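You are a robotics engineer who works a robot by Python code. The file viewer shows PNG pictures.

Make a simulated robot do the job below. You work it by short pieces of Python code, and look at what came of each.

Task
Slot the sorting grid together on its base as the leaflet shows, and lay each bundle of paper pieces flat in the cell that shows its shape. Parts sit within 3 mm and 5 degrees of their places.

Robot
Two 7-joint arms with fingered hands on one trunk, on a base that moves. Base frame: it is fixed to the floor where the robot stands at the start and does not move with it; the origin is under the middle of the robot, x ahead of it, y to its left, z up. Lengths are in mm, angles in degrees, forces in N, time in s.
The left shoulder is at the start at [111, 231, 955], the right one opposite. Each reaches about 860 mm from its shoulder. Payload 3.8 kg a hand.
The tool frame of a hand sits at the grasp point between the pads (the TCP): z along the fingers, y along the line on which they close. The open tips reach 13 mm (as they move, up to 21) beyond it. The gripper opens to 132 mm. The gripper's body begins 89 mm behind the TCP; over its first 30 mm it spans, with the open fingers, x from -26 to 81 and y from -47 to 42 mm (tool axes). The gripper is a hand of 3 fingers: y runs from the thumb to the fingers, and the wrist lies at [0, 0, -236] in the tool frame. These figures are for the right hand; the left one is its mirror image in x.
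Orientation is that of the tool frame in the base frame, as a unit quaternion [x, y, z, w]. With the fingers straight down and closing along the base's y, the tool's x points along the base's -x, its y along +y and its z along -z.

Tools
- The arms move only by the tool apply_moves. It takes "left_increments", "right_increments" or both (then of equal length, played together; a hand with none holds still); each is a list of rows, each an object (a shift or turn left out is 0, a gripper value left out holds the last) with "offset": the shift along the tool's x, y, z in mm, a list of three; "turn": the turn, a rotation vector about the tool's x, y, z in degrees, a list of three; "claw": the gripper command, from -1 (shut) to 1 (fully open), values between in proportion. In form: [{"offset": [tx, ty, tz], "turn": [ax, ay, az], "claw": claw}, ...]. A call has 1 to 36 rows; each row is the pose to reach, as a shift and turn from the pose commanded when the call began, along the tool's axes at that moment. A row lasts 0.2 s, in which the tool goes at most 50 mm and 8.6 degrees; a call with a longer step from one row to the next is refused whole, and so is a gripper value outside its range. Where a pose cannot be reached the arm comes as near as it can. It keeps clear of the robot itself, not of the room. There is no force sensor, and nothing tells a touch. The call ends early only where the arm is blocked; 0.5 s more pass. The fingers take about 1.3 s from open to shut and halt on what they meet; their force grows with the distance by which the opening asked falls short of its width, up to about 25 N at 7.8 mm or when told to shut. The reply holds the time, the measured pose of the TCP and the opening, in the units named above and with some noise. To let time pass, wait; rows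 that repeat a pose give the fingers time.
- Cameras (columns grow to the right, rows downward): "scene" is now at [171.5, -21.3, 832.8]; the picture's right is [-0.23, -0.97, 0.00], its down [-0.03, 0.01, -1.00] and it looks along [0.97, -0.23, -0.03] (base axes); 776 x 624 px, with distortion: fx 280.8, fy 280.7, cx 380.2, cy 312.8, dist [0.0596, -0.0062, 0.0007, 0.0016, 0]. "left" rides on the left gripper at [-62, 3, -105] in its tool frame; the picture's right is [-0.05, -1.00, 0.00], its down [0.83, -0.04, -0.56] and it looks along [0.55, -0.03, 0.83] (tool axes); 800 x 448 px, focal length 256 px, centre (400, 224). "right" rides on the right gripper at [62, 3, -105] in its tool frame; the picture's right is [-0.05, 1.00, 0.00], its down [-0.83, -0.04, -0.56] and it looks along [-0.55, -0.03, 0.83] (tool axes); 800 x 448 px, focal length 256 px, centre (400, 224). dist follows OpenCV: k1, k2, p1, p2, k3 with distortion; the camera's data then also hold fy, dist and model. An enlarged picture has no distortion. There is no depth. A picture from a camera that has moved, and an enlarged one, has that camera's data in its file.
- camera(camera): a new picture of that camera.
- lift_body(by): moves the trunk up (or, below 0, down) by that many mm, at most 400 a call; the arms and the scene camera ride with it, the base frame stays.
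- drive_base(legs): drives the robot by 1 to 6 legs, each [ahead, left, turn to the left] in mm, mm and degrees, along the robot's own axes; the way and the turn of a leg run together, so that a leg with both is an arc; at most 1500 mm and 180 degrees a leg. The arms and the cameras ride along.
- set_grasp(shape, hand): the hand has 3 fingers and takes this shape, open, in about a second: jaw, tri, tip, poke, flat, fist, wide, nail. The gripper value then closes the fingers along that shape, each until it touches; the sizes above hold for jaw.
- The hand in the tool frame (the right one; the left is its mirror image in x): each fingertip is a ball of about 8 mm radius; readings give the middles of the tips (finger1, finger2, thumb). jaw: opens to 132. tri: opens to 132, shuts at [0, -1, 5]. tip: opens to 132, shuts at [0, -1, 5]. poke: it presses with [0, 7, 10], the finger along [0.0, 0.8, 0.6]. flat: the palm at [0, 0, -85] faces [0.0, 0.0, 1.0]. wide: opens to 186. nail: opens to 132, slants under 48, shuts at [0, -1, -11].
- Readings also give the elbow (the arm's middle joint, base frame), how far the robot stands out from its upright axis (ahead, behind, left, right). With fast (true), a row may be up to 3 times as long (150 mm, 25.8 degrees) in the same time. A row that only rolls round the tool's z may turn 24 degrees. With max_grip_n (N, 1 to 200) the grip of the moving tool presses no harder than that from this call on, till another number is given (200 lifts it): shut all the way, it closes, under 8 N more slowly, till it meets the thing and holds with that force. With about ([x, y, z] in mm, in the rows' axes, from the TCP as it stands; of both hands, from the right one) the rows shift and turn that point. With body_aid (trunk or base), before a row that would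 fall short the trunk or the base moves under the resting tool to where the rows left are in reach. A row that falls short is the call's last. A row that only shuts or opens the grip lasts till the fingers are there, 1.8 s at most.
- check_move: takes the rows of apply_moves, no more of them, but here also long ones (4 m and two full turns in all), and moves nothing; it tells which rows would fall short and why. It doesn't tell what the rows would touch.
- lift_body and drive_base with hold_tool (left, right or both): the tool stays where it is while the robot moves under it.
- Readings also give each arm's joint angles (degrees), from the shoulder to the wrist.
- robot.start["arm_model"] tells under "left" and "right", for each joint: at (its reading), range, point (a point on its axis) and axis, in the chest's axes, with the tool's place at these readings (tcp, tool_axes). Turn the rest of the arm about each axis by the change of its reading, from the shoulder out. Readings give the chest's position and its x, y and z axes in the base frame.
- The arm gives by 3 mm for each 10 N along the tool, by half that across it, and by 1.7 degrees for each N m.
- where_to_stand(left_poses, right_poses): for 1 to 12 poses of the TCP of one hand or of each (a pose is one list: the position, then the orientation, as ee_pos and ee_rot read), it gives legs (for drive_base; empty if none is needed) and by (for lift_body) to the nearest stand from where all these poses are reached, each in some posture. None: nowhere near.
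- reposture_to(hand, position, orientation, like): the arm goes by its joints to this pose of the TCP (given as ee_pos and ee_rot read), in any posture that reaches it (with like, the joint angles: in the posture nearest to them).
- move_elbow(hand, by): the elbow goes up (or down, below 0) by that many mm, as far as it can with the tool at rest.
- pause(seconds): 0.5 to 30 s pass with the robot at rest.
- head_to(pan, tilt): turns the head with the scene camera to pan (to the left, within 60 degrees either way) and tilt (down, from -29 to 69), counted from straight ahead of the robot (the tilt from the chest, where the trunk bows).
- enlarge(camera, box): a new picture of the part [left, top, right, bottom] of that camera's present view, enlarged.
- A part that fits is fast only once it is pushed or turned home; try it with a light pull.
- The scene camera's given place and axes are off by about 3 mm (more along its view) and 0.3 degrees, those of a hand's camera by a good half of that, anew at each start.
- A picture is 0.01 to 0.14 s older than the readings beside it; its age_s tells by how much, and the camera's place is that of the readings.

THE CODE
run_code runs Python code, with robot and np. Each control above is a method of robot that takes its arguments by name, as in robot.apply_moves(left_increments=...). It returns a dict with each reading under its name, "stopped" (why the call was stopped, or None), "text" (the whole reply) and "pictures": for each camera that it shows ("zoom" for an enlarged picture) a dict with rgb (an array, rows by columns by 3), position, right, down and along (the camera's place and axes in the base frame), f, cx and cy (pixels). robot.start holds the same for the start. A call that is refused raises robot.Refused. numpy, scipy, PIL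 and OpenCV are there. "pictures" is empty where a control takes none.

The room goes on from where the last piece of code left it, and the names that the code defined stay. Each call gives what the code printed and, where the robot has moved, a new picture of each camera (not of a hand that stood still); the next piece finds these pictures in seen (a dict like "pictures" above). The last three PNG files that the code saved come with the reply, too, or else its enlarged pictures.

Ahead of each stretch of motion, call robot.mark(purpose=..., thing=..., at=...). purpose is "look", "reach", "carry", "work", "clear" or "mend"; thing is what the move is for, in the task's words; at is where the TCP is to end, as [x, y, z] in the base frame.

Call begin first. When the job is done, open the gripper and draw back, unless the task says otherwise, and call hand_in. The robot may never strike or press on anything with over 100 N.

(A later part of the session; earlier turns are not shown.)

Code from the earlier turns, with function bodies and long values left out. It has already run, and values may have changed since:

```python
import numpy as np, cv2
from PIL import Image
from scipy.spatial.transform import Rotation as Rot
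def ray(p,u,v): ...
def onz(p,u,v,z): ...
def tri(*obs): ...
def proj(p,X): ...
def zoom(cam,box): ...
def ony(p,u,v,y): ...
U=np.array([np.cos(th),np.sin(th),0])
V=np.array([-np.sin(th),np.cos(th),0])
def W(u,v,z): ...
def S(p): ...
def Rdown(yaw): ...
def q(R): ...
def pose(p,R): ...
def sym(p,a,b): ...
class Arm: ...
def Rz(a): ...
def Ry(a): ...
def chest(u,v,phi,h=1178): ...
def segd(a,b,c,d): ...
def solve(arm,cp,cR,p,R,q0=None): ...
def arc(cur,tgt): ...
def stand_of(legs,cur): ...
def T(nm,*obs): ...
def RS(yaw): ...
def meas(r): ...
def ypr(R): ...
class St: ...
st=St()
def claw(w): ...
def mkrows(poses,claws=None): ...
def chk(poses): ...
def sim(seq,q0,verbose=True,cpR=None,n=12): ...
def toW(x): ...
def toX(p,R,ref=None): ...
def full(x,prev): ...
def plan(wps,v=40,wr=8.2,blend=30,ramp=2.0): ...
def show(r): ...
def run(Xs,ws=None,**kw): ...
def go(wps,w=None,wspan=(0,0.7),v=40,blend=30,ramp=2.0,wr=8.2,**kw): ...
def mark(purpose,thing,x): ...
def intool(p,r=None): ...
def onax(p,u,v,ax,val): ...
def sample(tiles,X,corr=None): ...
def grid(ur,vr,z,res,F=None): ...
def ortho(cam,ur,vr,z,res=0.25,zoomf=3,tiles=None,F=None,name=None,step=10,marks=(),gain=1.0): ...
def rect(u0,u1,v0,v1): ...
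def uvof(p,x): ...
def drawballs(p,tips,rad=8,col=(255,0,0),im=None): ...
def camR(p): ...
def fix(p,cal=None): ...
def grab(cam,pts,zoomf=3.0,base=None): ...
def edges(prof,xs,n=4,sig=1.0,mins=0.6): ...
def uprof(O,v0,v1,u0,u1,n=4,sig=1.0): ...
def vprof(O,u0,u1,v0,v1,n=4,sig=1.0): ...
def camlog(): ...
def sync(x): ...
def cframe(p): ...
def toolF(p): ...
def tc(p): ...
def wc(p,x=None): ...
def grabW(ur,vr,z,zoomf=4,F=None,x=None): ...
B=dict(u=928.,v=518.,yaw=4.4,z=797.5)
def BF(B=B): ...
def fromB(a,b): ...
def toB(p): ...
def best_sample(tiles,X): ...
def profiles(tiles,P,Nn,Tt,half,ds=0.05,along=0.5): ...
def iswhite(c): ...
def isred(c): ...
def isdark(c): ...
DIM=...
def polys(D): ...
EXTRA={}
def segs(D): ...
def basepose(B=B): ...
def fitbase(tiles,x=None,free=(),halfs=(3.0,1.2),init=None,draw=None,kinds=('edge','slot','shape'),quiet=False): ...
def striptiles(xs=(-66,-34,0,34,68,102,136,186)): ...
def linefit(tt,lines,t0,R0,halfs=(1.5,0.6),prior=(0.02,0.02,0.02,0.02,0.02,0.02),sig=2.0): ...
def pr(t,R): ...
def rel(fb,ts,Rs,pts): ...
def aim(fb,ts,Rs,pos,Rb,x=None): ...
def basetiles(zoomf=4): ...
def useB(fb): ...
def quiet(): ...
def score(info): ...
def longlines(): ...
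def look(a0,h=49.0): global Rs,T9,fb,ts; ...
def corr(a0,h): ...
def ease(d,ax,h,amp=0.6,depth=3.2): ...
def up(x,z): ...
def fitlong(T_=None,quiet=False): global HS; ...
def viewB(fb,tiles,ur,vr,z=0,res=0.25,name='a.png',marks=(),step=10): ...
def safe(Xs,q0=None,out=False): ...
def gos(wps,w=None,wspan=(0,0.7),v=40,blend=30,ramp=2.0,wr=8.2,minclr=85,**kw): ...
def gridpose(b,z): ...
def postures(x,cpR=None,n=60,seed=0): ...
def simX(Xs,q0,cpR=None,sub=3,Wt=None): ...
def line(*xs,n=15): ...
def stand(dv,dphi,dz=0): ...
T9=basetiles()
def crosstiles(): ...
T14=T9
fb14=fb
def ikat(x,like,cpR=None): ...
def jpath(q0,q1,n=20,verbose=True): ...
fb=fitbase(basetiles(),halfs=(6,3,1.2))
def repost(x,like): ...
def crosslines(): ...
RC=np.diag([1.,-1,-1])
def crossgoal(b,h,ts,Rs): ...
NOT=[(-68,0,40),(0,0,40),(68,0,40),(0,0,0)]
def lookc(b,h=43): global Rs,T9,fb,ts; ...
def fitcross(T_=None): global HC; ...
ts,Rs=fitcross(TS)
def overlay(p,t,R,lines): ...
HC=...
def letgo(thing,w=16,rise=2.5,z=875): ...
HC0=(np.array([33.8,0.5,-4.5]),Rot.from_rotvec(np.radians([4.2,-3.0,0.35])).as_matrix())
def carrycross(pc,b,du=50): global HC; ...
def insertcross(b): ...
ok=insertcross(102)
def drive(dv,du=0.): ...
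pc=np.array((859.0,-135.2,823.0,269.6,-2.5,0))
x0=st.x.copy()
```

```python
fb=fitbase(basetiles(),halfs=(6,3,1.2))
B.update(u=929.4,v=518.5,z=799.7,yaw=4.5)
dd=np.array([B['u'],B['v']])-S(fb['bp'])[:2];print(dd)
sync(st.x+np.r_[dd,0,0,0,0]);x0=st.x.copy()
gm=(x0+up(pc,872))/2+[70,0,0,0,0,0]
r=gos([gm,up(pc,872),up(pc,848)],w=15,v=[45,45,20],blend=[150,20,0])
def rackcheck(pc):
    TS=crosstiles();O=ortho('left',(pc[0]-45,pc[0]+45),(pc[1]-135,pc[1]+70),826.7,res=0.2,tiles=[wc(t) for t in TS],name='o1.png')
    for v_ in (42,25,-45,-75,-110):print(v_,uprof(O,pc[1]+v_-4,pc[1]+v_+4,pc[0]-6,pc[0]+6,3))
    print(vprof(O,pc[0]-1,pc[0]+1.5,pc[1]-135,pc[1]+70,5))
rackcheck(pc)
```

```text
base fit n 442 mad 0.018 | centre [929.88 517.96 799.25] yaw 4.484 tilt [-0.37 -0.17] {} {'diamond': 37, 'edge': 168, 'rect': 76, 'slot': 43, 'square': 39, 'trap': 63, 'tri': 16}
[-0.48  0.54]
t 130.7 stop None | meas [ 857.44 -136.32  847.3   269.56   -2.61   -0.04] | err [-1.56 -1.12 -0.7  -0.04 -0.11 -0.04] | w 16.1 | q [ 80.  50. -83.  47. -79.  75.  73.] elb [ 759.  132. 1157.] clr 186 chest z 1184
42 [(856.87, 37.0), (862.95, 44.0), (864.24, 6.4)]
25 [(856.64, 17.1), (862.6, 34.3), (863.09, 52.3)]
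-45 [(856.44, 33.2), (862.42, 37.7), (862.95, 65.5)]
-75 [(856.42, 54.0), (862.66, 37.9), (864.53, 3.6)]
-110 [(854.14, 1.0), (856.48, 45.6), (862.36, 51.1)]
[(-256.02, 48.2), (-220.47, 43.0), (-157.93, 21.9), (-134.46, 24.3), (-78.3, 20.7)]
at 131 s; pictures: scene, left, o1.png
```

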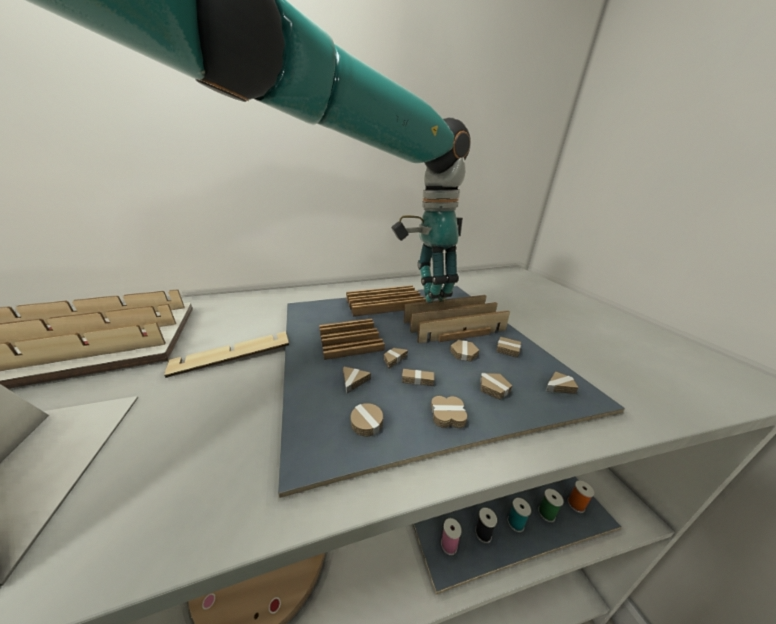

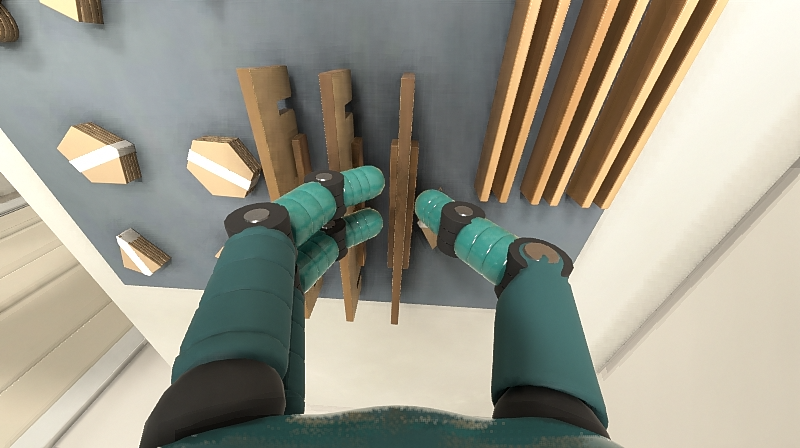

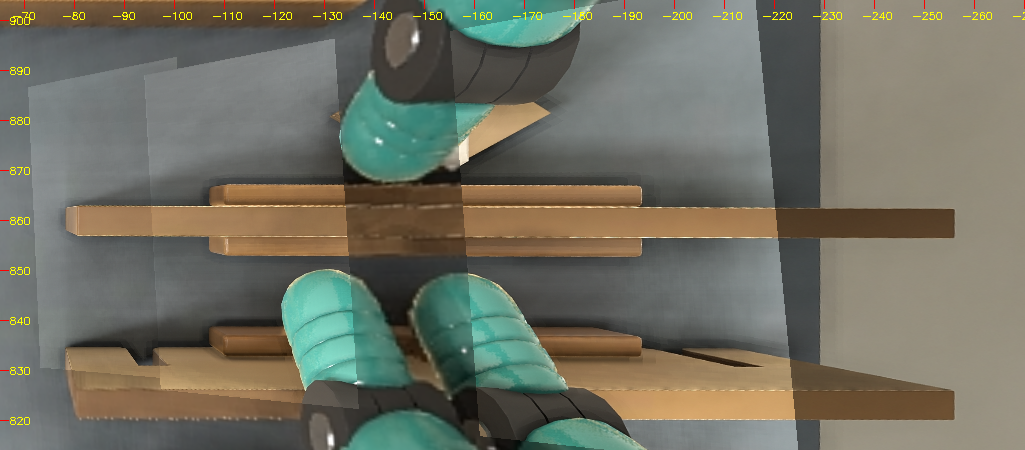

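```python
pc=np.array((859.6,-134.3,823.0,269.7,-2.5,0))
r=go([up(pc,836),pc],v=[20,12],blend=5,ramp=1.5)
HC0=(np.array([33.3,0.7,-5.5]),Rot.from_rotvec(np.radians([3.9,-1.2,0.35])).as_matrix())
g=carrycross(pc,34,du=60);quiet()
```

```text
t 131.8 stop None | meas [ 859.22 -134.62  826.1   269.73   -2.67    0.2 ] | err [-0.38 -0.32  3.1   0.03 -0.17  0.2 ] | w 15.7 | q [ 78.  48. -83.  43. -79.  74.  71.] elb [ 751.  129. 1144.] clr 182 chest z 1183
t 133.3 stop None | meas [ 858.83 -134.7   823.1   269.56   -2.52    0.03] | err [-0.77 -0.4   0.1  -0.14 -0.02  0.03] | w 3.6 | q [ 78.  48. -83.  44. -80.  73.  71.] elb [ 751.  126. 1144.] clr 181 chest z 1183
t 138.9 stop None | meas [894.77 548.29 883.8  364.93  -3.73   0.92] | err [ 1.12 -1.6   0.32  0.04  0.17  0.06] | w 3.2 | q [  67.  135. -129.   90.  -38.   42.   89.] elb [ 677.  537. 1323.] clr 158 chest z 1182
base fit n 435 mad 0.018 | centre [929.   519.36 798.67] yaw 4.352 tilt [-0.33 -0.31] {} {'diamond': 54, 'edge': 165, 'rect': 94, 'slot': 56, 'square': 4, 'trap': 62}
cross t [33.14 -0.   -7.09]  pitch 0.86 yaw -0.180 lean -4.21 top at grip -7.6 score 27.9 {}
[-68.21  33.05  52.18  -0.21  33.87  52.55  67.78  34.68  52.92  -0.43  33.44  92.55]
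corr [ 0.27  0.85 -8.37 -0.65 -0.61 -0.31]
at 139 s; pictures: scene, left, z.png
```

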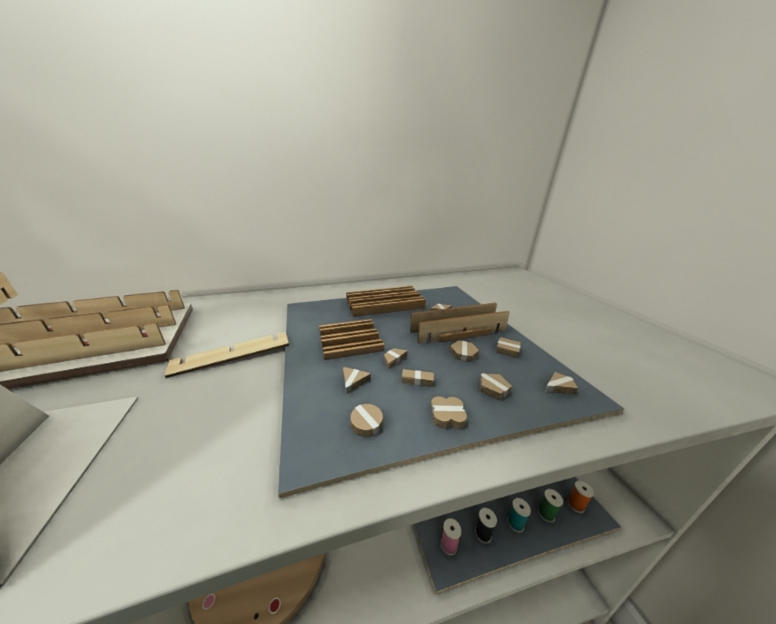

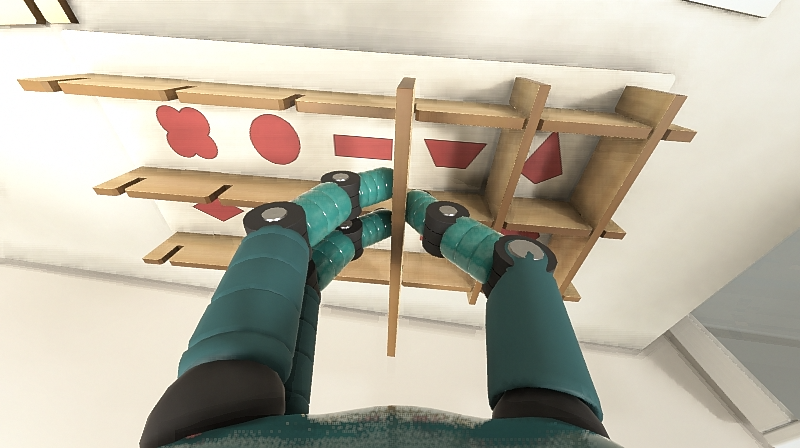

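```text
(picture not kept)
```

```python
O=viewB(fb,T9,(-70,0),(-170,170),marks=list(polys(DIM).values()),name='a.png',res=0.22)
O=viewB(fb14,T14,(-70,0),(100,170),name='b.png',res=0.1,step=5)
ok=insertcross(34);print(ok)
```

```text
t 140.7 stop None | meas [893.47 550.57 859.   364.58  -4.32   0.74] | err [-0.44 -0.17 -0.11  0.34  0.2   0.19] | w 3.2 | q [  70.  132. -135.   88.  -32.   38.   84.] elb [ 686.  526. 1310.] clr 145 chest z 1182
base fit n 422 mad 0.021 | centre [929.43 518.43 799.55] yaw 4.206 tilt [-0.46 -0.46] {} {'diamond': 40, 'edge': 156, 'rect': 62, 'slot': 51, 'square': 31, 'trap': 63, 'tri': 19}
cross t [33.13  0.14 -7.15]  pitch 0.77 yaw 0.058 lean -4.27 top at grip -7.6 score 27.9 {}
[-68.36  34.97  27.01  -0.36  34.9   27.3   67.64  34.82  27.59  -0.53  34.75  67.3 ]
corr [  0.35  -1.01 -27.15   0.09  -0.22  -0.25]
t 142.4 stop None | meas [893.87 549.63 829.7  364.58  -4.43   0.74] | err [-0.39 -0.1   0.24  0.34  0.08  0.2 ] | w 3.2 | q [  76.  128. -144.   85.  -27.   35.   80.] elb [ 701.  521. 1295.] clr 132 chest z 1182
base fit n 346 mad 0.022 | centre [929.22 517.6  797.64] yaw 4.160 tilt [-0.5  -0.44] {} {'diamond': 12, 'edge': 133, 'rect': 47, 'slot': 27, 'square': 34, 'trap': 66, 'tri': 27}
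cross t [33.12  0.28 -7.35]  pitch 0.97 yaw 0.081 lean -4.43 top at grip -7.9 score 27.8 {}
[-67.76  34.95  -0.33   0.24  34.89  -0.24  68.24  34.82  -0.15   0.18  34.64  39.76]
corr [-0.14 -0.73  0.29  0.08 -0.36 -0.08]
True
at 142 s; pictures: scene, left, a.png, b.png
```

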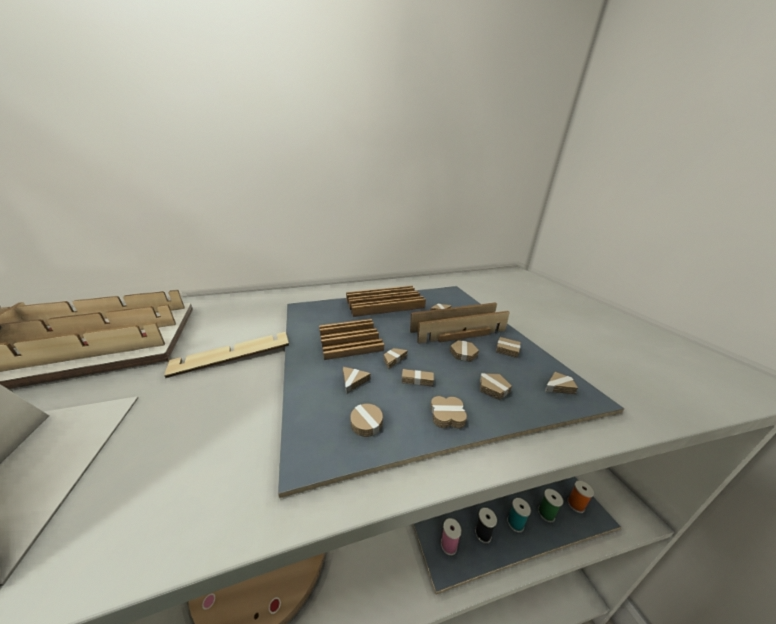

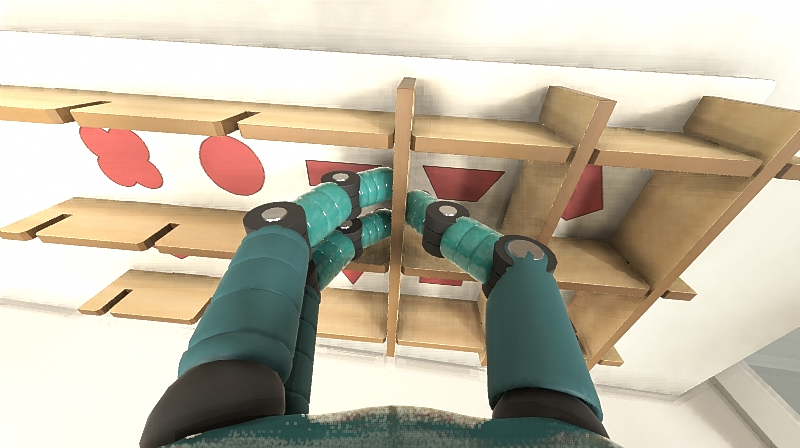

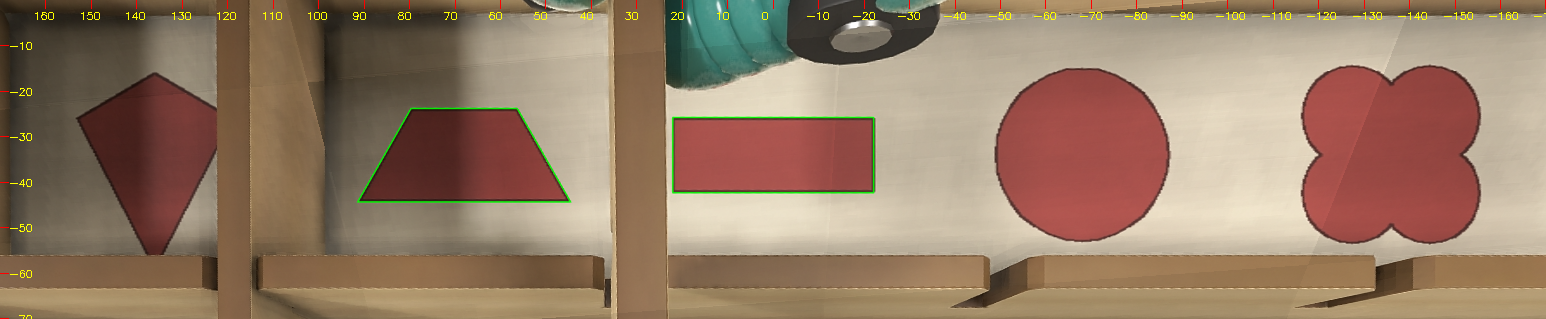

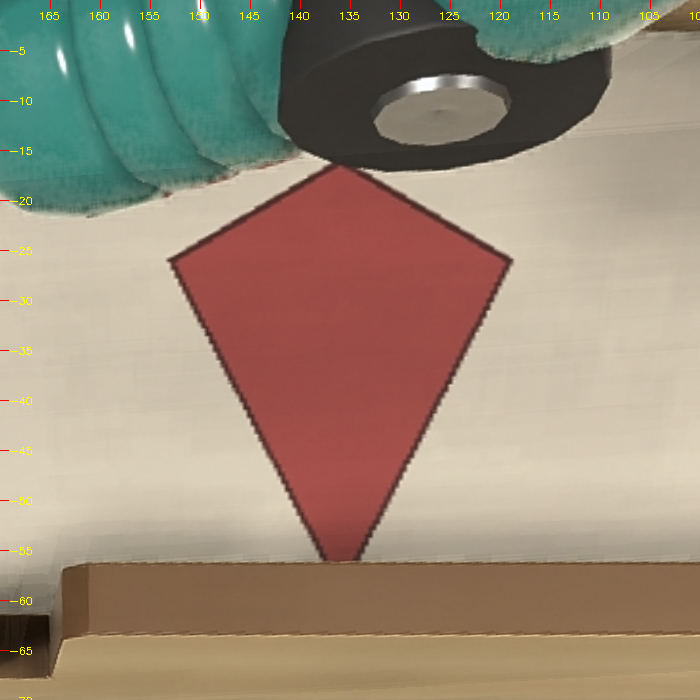

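```python
def circ(a,b,r_,n=36):return [(a+r_/np.cos(np.pi/n)*np.cos(t),b+r_/np.cos(np.pi/n)*np.sin(t)) for t in np.arange(n)*2*np.pi/n]
EXTRA.update(kite=[(-15.8,136),(-26,153.3),(-59.5,136),(-26,118.7)],circle=circ(-34,-68,19.1))
for i,(sa,sb) in enumerate(((1,1),(1,-1),(-1,1),(-1,-1))):EXTRA['clover%d'%i]=circ(-34+8.5*sa,-136+8.5*sb,11.0,24)
def fetchcross(pc,w=15,du=70):
    r,x0=letgo('cross strip')
    mark('reach','cross strip',pc)
    gm=(up(x0,872)+up(pc,872))/2+[du,0,0,0,0,0]
    wps=[up(x0,872),gm,up(pc,872),up(pc,838),pc];kw=dict(v=[20,45,45,22,12],blend=[15,150,20,5,0])
    print(safe(plan(wps,**kw)))
    return gos(wps,w=w,**kw)
pc=np.array((823.4,-134.3,823.0,269.7,-2.5,0))
r=fetchcross(pc)
```

```text
t 143.3 stop None | meas [893.99 549.56 829.8  364.58  -4.21   0.61] | err [-0.28 -0.18 -2.16  0.34  0.31  0.07] | w 13.5 | q [  75.  128. -144.   85.  -27.   35.   80.] elb [ 706.  525. 1298.] clr 135 chest z 1185
(137, np.float64(0.0), array([ 78.,  51., -83.,  55., -82.,  72.,  80.]), array([ 762.,  141., 1151.]))
t 148.0 stop None | meas [ 825.01 -135.7   824.6   269.72   -2.52    0.02] | err [ 1.61 -1.4   1.6   0.02 -0.02  0.02] | w 15.0 | q [ 79.  51. -84.  55. -81.  72.  80.] elb [ 760.  139. 1152.] clr 179 chest z 1184
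at 148 s; pictures: scene, left
```

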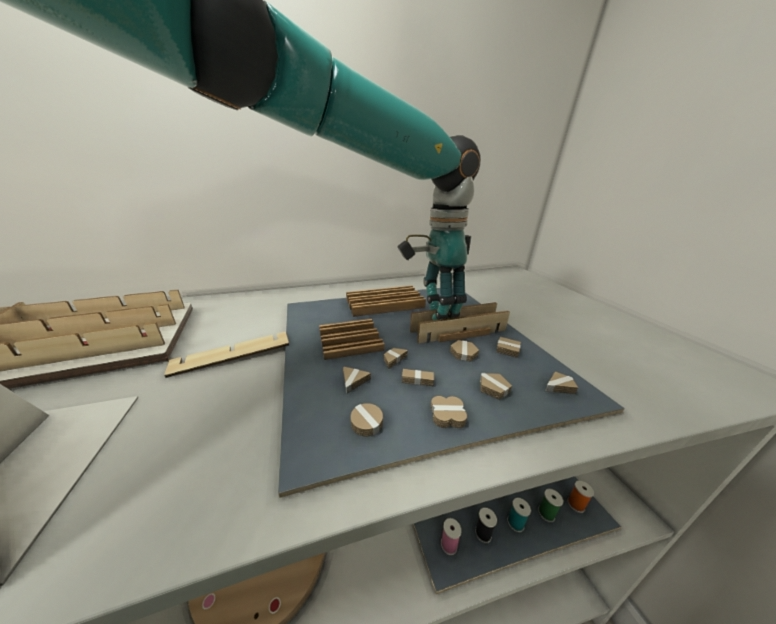

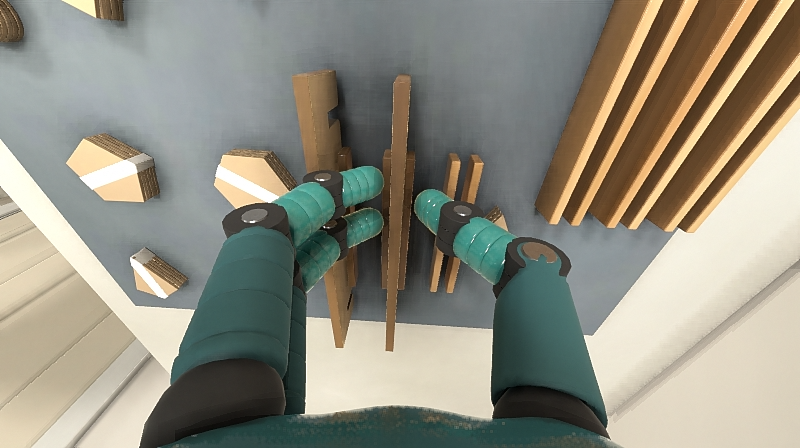

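```python
def lined(b):
    P=rel(fb,ts,Rs,NOT);return P[:3,2].min()>42 and np.abs(P[:3,1]-b).max()<4 and abs(P[1,0])<4
g=carrycross(pc,-34,du=60)
if g is not None and lined(-34):print(insertcross(-34))
quiet()
```

```text
t 149.5 stop None | meas [ 823.13 -135.99  824.2   269.88   -2.29   -0.08] | err [-0.27 -1.69  1.2   0.18  0.21 -0.08] | w 2.3 | q [ 79.  51. -84.  56. -81.  72.  80.] elb [ 763.  137. 1154.] clr 179 chest z 1184
t 154.7 stop None | meas [899.01 483.06 882.2  365.16  -3.51   0.9 ] | err [ 0.03  0.96 -1.28  0.27  0.4   0.04] | w 2.1 | q [  64.  133. -119.   97.  -47.   40.  105.] elb [ 685.  524. 1329.] clr 166 chest z 1185
base fit n 376 mad 0.016 | centre [928.98 516.44 798.58] yaw 4.314 tilt [-0.36 -0.45] {} {'circle': 33, 'clover0': 12, 'clover1': 12, 'clover2': 12, 'clover3': 12, 'edge': 160, 'kite': 9, 'rect': 58, 'slot': 2, 'square': 6, 'trap': 60}
cross t [32.66  1.31 -6.05]  pitch 1.60 yaw -0.049 lean -3.26 top at grip -7.0 score 27.9 {}
[-68.76 -34.05  51.7   -0.76 -33.4   51.24  67.24 -32.75  50.78  -0.49 -33.26  91.24]
corr [ 0.53 -0.42 -7.46 -0.52  0.19  0.39]
t 156.4 stop None | meas [899.94 480.09 858.8  364.6   -3.7    1.39] | err [ 0.43 -1.59 -1.22  0.23  0.01  0.14] | w 2.0 | q [  65.  130. -123.   97.  -46.   35.  103.] elb [ 698.  519. 1320.] clr 153 chest z 1185
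base fit n 368 mad 0.02 | centre [929.52 518.93 798.76] yaw 4.323 tilt [-0.39 -0.09] {} {'circle': 22, 'clover0': 12, 'clover1': 12, 'clover2': 12, 'clover3': 12, 'edge': 152, 'kite': 9, 'rect': 67, 'slot': 6, 'trap': 49, 'tri': 15}
cross t [32.46  1.18 -5.83]  pitch 0.96 yaw -0.278 lean -3.42 top at grip -6.4 score 27.9 {}
[-68.4  -36.24  27.02  -0.4  -35.88  27.8   67.59 -35.53  28.58  -0.86 -35.75  67.8 ]
corr [  0.46   1.93 -27.43  -0.26   0.2   -0.66]
CHECK
False
at 156 s; pictures: scene, left, z.png
```

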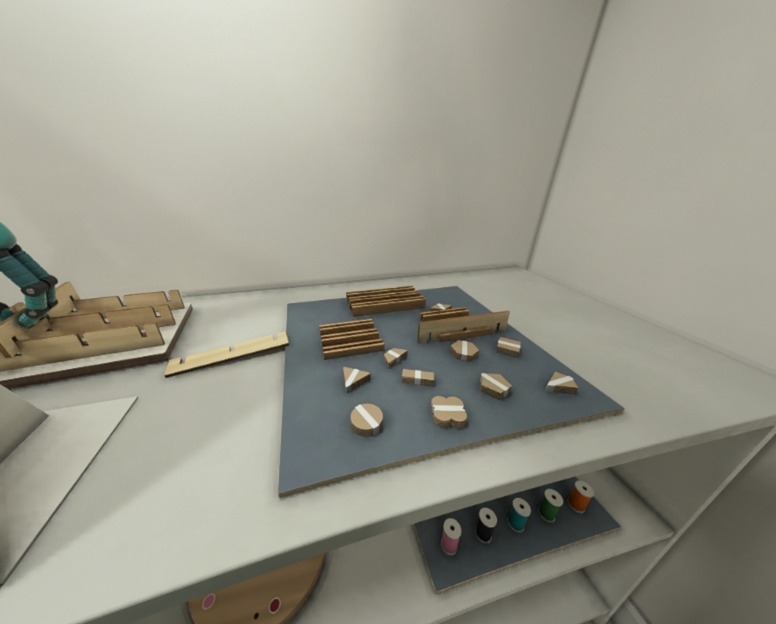

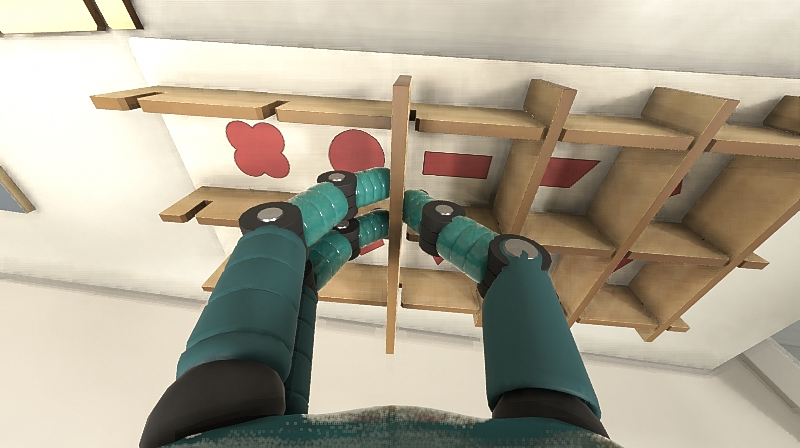

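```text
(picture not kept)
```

```python
g2=aim(fb,ts,Rs,(0,-34,40),RC);gd=np.r_[g2[:2],g2[2]-2.5,st.x[3]-0.2,st.x[4:]]
r=gos([up(gd,st.x[2]-3),gd],v=[3,6],blend=[1,0],ramp=1.5)
lookc(-34,h=0);quiet()
```

```text
t 158.3 stop None | meas [900.37 482.94 831.4  364.15  -3.8    1.64] | err [ 0.39 -0.67  1.31 -0.02 -0.08  0.39] | w 2.3 | q [  70.  126. -131.   94.  -42.   31.  100.] elb [ 715.  510. 1302.] clr 140 chest z 1182
base fit n 357 mad 0.017 | centre [929.26 518.54 797.02] yaw 4.556 tilt [-0.44 -0.11] {} {'circle': 11, 'clover0': 12, 'clover1': 12, 'clover2': 6, 'clover3': 6, 'edge': 140, 'rect': 78, 'slot': 14, 'trap': 51, 'tri': 27}
cross t [32.71  1.23 -6.27]  pitch 1.99 yaw -0.253 lean -3.58 top at grip -7.5 score 27.9 {}
[-67.94 -33.34   0.43   0.06 -33.6    0.06  68.05 -33.87  -0.31   0.27 -33.58  40.06]
corr [-0.2  -0.56 -0.23  0.26  0.03  0.31]
at 158 s; pictures: scene, left, z.png
```

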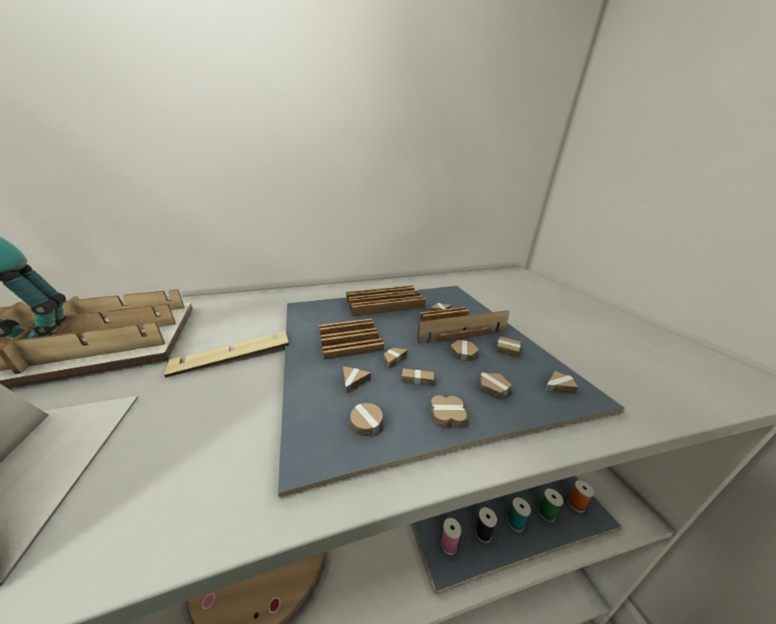

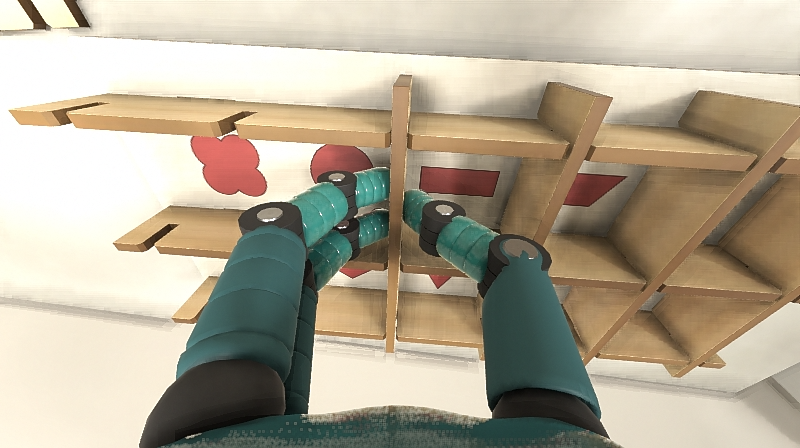

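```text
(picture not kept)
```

```python
pc=np.array((786.9,-134.3,823.0,269.7,-2.5,0))
r=fetchcross(pc,w=17)
```

```text
t 159.2 stop None | meas [900.41 484.17 831.9  364.03  -3.81   1.41] | err [ 0.44  0.56 -0.69 -0.14 -0.1   0.16] | w 13.4 | q [  69.  127. -131.   94.  -43.   32.  100.] elb [ 711.  510. 1304.] clr 140 chest z 1183
(143, np.float64(0.0), array([ 80.,  53., -86.,  66., -82.,  70.,  89.]), array([ 767.,  145., 1161.]))
t 163.7 stop None | meas [ 787.54 -134.39  822.6   269.72   -2.38   -0.15] | err [ 0.64 -0.09 -0.4   0.02  0.12 -0.15] | w 16.1 | q [ 80.  52. -86.  65. -83.  70.  89.] elb [ 766.  143. 1160.] clr 178 chest z 1183
at 164 s; pictures: scene, left
```

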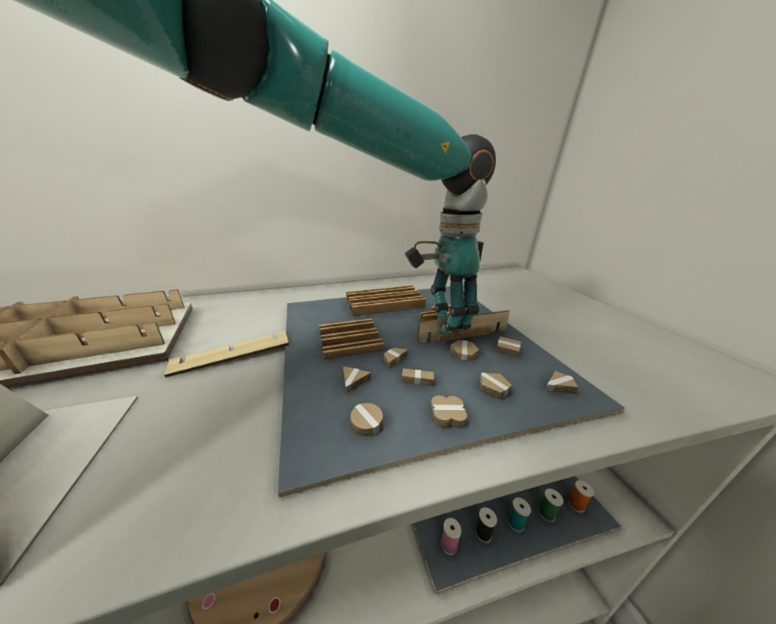

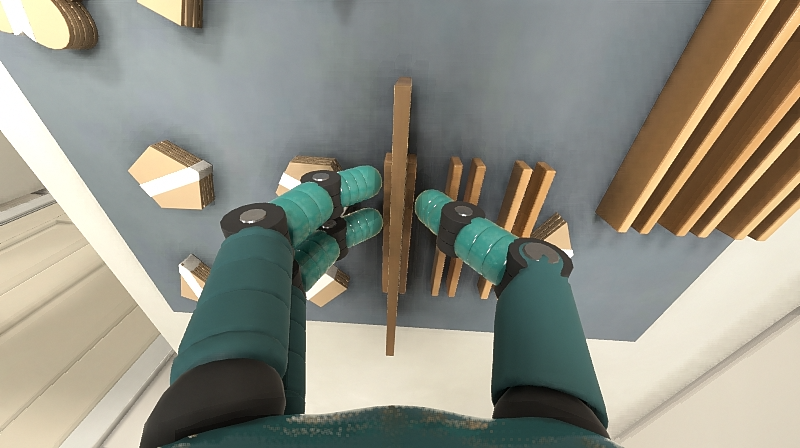

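```python
def insertcross(b):
    g=aim(fb,ts,Rs,(0,b,84),RC)
    mark('work','cross strip',up(g,g[2]-44))
    r=gos([g,up(g,g[2]-16)],v=[5,5],wr=1.6,blend=[1,0],ramp=1.5)
    g2=lookc(b,h=0);P=rel(fb,ts,Rs,NOT)
    if np.abs(P[:3,2]-28).max()>3 or np.abs(P[:3,1]-b).max()>2.6 or abs(P[1,0])>2.2:print('CHECK');return False
    gd=np.r_[g2[:2],g2[2]-2.5,st.x[3:]]
    r=gos([up(gd,st.x[2]-3),gd],v=[3.5,6],blend=[1,0],ramp=1.5)
    lookc(b,h=0);P=rel(fb,ts,Rs,NOT);return np.abs(P[:3,2]).max()<1.6
g=carrycross(pc,-102,du=60)
if g is not None and lined(-102):print(insertcross(-102))
quiet()
```

```text
t 164.8 stop None | meas [ 787.28 -134.14  822.5   269.72   -2.38   -0.15] | err [ 0.38  0.16 -0.5   0.02  0.12 -0.15] | w 1.4 | q [ 80.  53. -86.  65. -83.  70.  89.] elb [ 763.  143. 1160.] clr 178 chest z 1183
t 169.7 stop None | meas [904.95 412.67 883.6  364.94  -3.84   1.04] | err [ 0.64 -1.63  0.12  0.05  0.06  0.18] | w 2.3 | q [  65.  131. -111.  103.  -58.   41.  122.] elb [ 697.  515. 1323.] clr 170 chest z 1183
base fit n 332 mad 0.025 | centre [930.39 518.71 797.56] yaw 4.470 tilt [-0.54 -0.37] {} {'circle': 29, 'clover0': 5, 'clover1': 8, 'clover2': 12, 'clover3': 12, 'edge': 134, 'rect': 68, 'slot': 1, 'square': 23, 'trap': 36, 'tri': 4}
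cross t [33.44  0.68 -6.77]  pitch 0.94 yaw -0.412 lean -4.56 top at grip -7.3 score 27.9 {}
[ -69.37 -102.83   52.02   -1.38 -101.89   52.54   66.61 -100.95   53.06   -1.67 -102.61   92.54]
corr [ 1.47  1.   -8.31 -0.75 -1.04 -0.43]
t 171.3 stop None | meas [906.6  413.12 857.9  364.11  -4.8    0.33] | err [ 0.81 -2.19 -1.27 -0.03  0.14 -0.1 ] | w 2.3 | q [  66.  127. -116.  100.  -54.   37.  117.] elb [ 712.  505. 1312.] clr 160 chest z 1183
base fit n 322 mad 0.027 | centre [928.89 518.95 798.07] yaw 4.544 tilt [-0.38 -0.38] {} {'circle': 35, 'clover0': 2, 'clover1': 5, 'clover2': 12, 'clover3': 12, 'diamond': 20, 'edge': 117, 'rect': 65, 'slot': 16, 'square': 16, 'trap': 22}
cross t [33.43  0.64 -6.76]  pitch 0.90 yaw -0.558 lean -4.85 top at grip -7.3 score 27.9 {}
[ -66.41 -102.11   27.64    1.59 -102.     27.48   69.59 -101.89   27.33    1.68 -102.21   67.48]
corr [ -1.84  -0.1  -27.55  -0.07  -0.3    0.13]
t 172.8 stop None | meas [904.43 414.2  830.8  364.13  -4.89   0.68] | err [ 0.48 -1.01  1.68 -0.01  0.05  0.25] | w 2.3 | q [  66.  123. -121.   99.  -51.   32.  115.] elb [ 726.  495. 1303.] clr 149 chest z 1183
base fit n 225 mad 0.014 | centre [929.32 519.48 796.01] yaw 4.508 tilt [-0.44 -0.23] {} {'circle': 20, 'clover1': 1, 'clover2': 1, 'clover3': 6, 'diamond': 11, 'edge': 107, 'rect': 56, 'slot': 23}
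cross t [33.49  0.69 -7.08]  pitch 1.03 yaw -0.667 lean -4.95 top at grip -7.7 score 27.9 {}
[ -68.52 -102.49    0.32   -0.52 -102.22    0.07   67.48 -101.95   -0.18   -0.37 -102.39   40.07]
corr [ 0.36  0.52 -0.2  -0.2  -0.24  0.21]
True
at 173 s; pictures: scene, left, z.png
```

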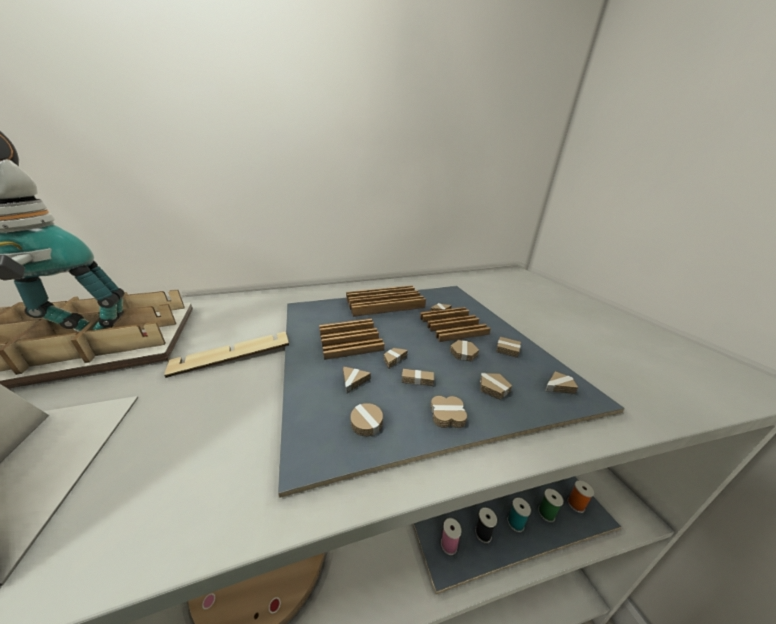

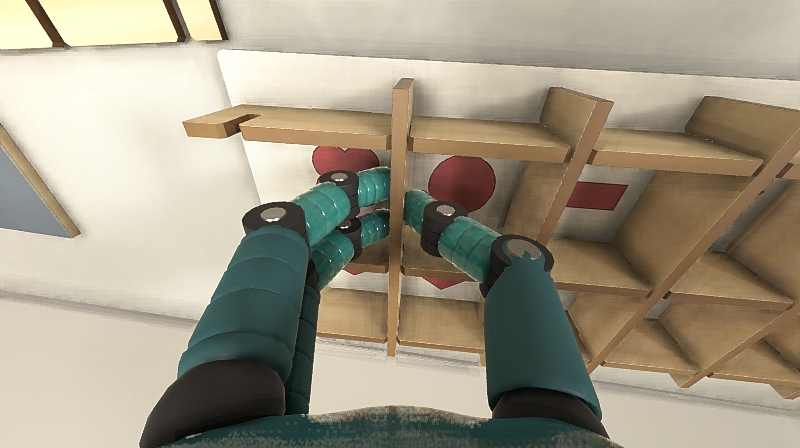

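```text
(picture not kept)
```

```python
pk=np.array([846,190,793,278.4,0,0.])
lay=np.r_[fromB(34,-172),848,364.5,0,0]
hz=np.r_[fromB(-34,-187.5),843,364.5,83,0];hz0=np.r_[fromB(-34,-225),848,364.5,83,0]
fin=gridpose(-170,880)
q_=np.radians(st.r['left_joint angles']);x0=st.x.copy()
for nm,pts in (('to pick',[x0,up(x0,872),up(pk,860),pk]),('lay',[pk,up(pk,870),up(lay,870),lay]),('to horiz',[lay,up(lay,880),(up(lay,900)+up(hz0,900))/2,up(hz0,870),hz0,hz]),('back',[hz,up(hz,880),up(fin,890),up(fin,832)])):
    o=simX(line(*pts),q_);q_=o[0];print(nm,np.degrees(q_).round(),o[1:])
for o in postures(hz,n=120)[::3]:print(*o)
```

```text
to pick [  65.  100. -100.  109.  -91.   45.   92.] (128, np.float64(0.0), array([ 795.,  394., 1242.]))
lay [  63.  111. -107.   84.  -56.   47.  125.] (130, np.float64(0.0), array([ 767.,  446., 1275.]))
to horiz [  66.   59. -121.   52.  -85.  111.  158.] (107, np.float64(0.0), array([ 788.,  220., 1104.]))
back [  84.  120. -128.  100.  -68.   39.  136.] (108, np.float64(0.0), array([ 740.,  486., 1284.]))
[ 38.  17.  55.  52.  87. 112. 100.] [654. 197. 932.] 155
[ 39.  16.  56.  52.  85. 112. 100.] [653. 195. 933.] 156
[ 42.  14.  65.  52.  77. 108. 100.] [649. 178. 938.] 164
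[ 46.  13.  75.  52.  68. 103. 102.] [647. 159. 948.] 172
[ 49.  12.  82.  52.  62. 100. 103.] [646. 147. 955.] 177
[ 51.  12.  86.  52.  59.  98. 104.] [647. 141. 961.] 179
[ 57.  12. 101.  52.  45.  92. 109.] [652. 119. 983.] 186
[ 65.  15. 119.  52.  28.  87. 116.] [ 665.  101. 1013.] 191
[ 69.  18. 131.  52.  15.  84. 122.] [ 679.   95. 1036.] 191
at 173 s; pictures: none, as the robot has not moved
```

```python
r,x0=letgo('cross strip')
mark('mend','cross strip',pk)
Xs=plan([up(x0,874),up(pk,874),up(pk,826)],v=[20,42,25],blend=[15,25,0]);print(len(Xs),safe(Xs))
r=gos([up(x0,874),up(pk,874),up(pk,826)],w=54,wspan=(0.3,0.85),v=[20,42,25],blend=[15,25,0])
print(r['left_fingertips'])
T15=grabW((790,900),(120,280),789,zoomf=4);X15=st.x.copy()
O=ortho('left',(790,900),(120,280),789,res=0.15,tiles=T15,name='o1.png')
Z15=zoom('scene',[150,270,310,400]);Image.fromarray(Z15['rgb']).save('a.png')
```

```text
t 173.7 stop None | meas [902.71 413.63 830.7  364.12  -4.9    0.56] | err [-1.24 -1.58 -0.92 -0.02  0.04  0.13] | w 12.1 | q [  65.  123. -121.   99.  -51.   32.  115.] elb [ 727.  493. 1303.] clr 148 chest z 1182
16 (138, np.float64(0.0), array([ 67., 104., -97., 112., -88.,  49.,  91.]), array([ 787.,  409., 1257.]))
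t 177.2 stop None | meas [844.86 188.16 825.5  278.34  -0.08  -0.08] | err [-1.14 -1.84 -0.5  -0.06 -0.08 -0.08] | w 52.4 | q [ 64. 104. -93. 112. -88.  50.  91.] elb [ 784.  408. 1254.] clr 138 chest z 1182
[[-12.2, 34.7, 5.0], [12.1, 33.7, 6.7], [-0.4, -35.7, 4.0]]
at 177 s; pictures: scene, left, o1.png, a.png
```

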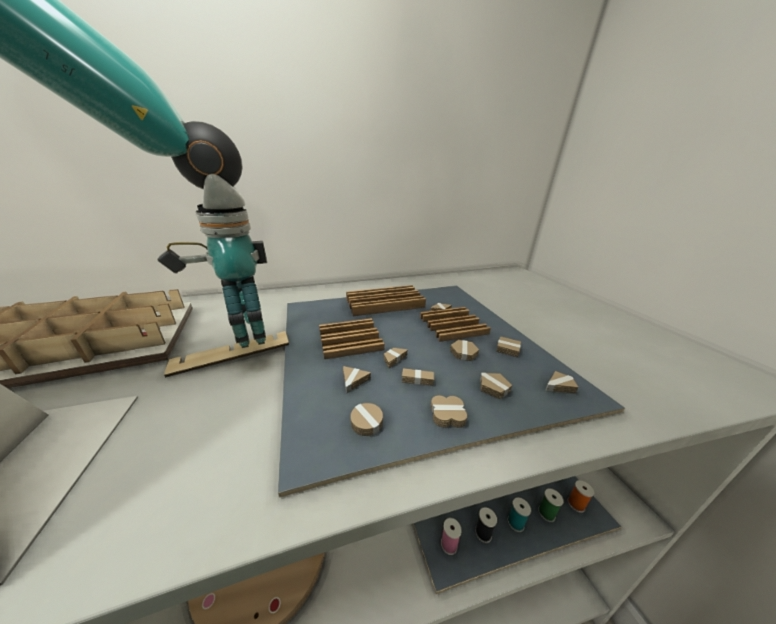

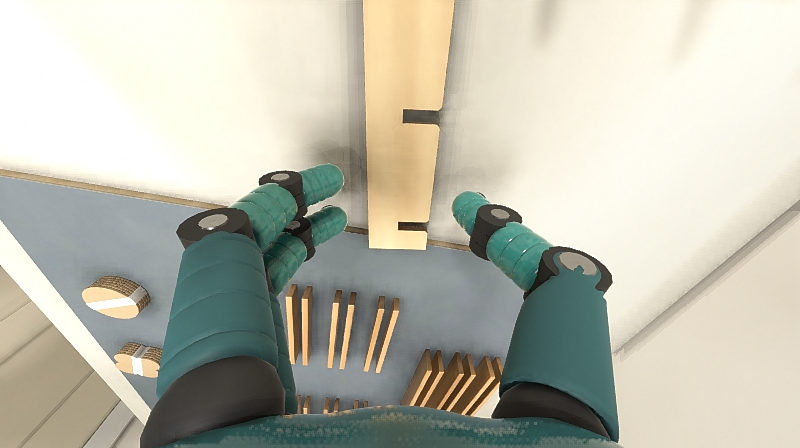

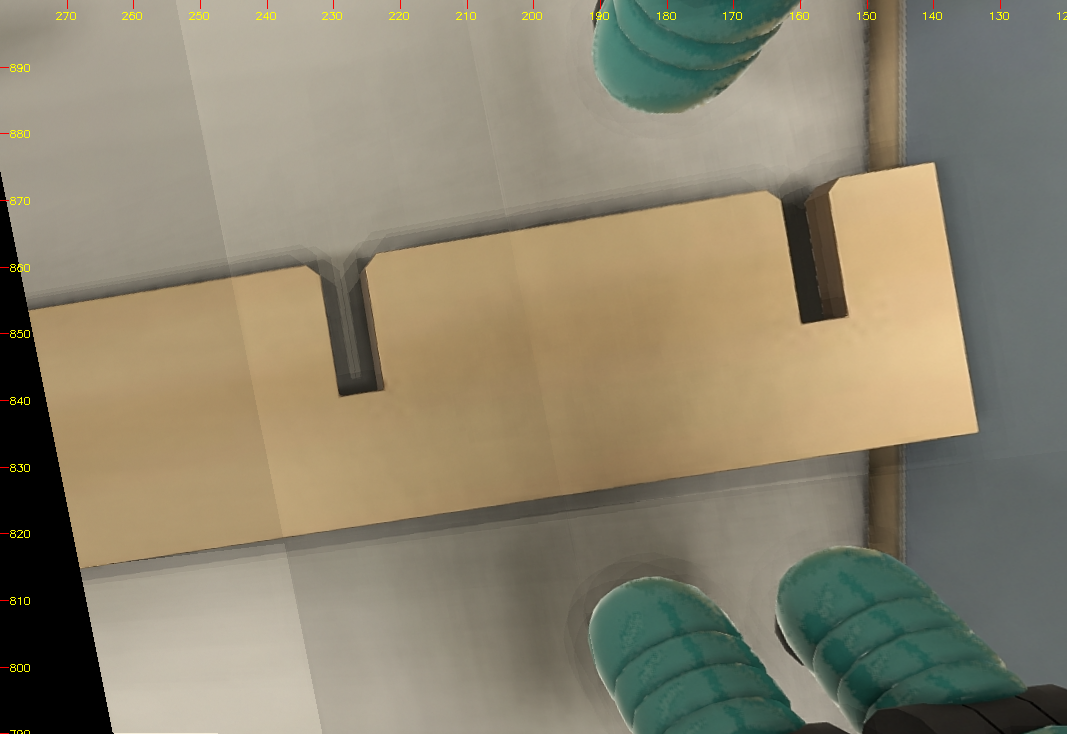

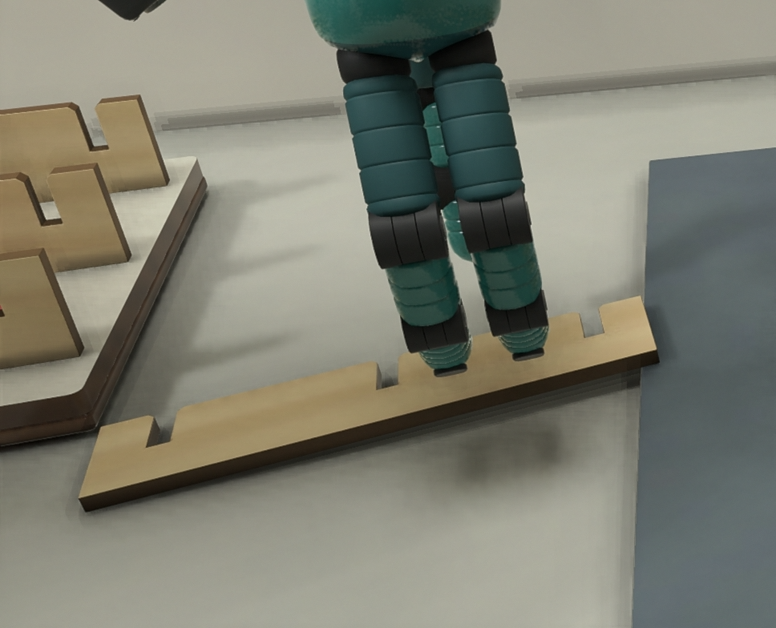

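```python
pk=np.array([846.0,191.8,791.6,279.0,0,0.])
r=go([up(pk,800),pk],w=50,v=[16,6],blend=3,ramp=1.5)
Image.fromarray(zoom('scene',[215,330,295,395])['rgb']).save('a.png')
r=run([st.x.copy()],[0],max_grip_n=12)
print(r['left_fingertips'])
r=go([up(pk,816)],v=8,ramp=1.5)
print(r['left_fingertips'])
Image.fromarray(zoom('scene',[160,290,300,400])['rgb']).save('b.png')
```

```text
t 178.5 stop None | meas [845.85 191.23 794.4  279.06  -0.4    0.09] | err [-0.15 -0.57  2.8   0.06 -0.4   0.09] | w 50.9 | q [  66.  100. -101.  109.  -90.   44.   92.] elb [ 794.  396. 1243.] clr 128 chest z 1182
t 179.2 stop None | meas [845.22 189.36 795.7  278.98  -0.16   0.17] | err [-0.78 -2.44  4.1  -0.02 -0.16  0.17] | w 42.1 | q [  66.  100. -101.  109.  -90.   44.   92.] elb [ 794.  396. 1243.] clr 129 chest z 1182
[[-12.0, 29.3, 5.5], [12.2, 30.1, 5.0], [-0.2, -29.8, 4.9]]
t 180.7 stop None | meas [846.52 190.45 814.3  278.98  -0.08   0.08] | err [ 0.52 -1.35 -1.7  -0.02 -0.08  0.08] | w 35.6 | q [ 68. 103. -99. 111. -89.  47.  92.] elb [ 790.  406. 1252.] clr 136 chest z 1182
[[-12.8, 26.0, 5.6], [12.0, 26.0, 5.6], [-0.1, -26.4, 4.7]]
at 181 s; pictures: scene, left, a.png, b.png
```

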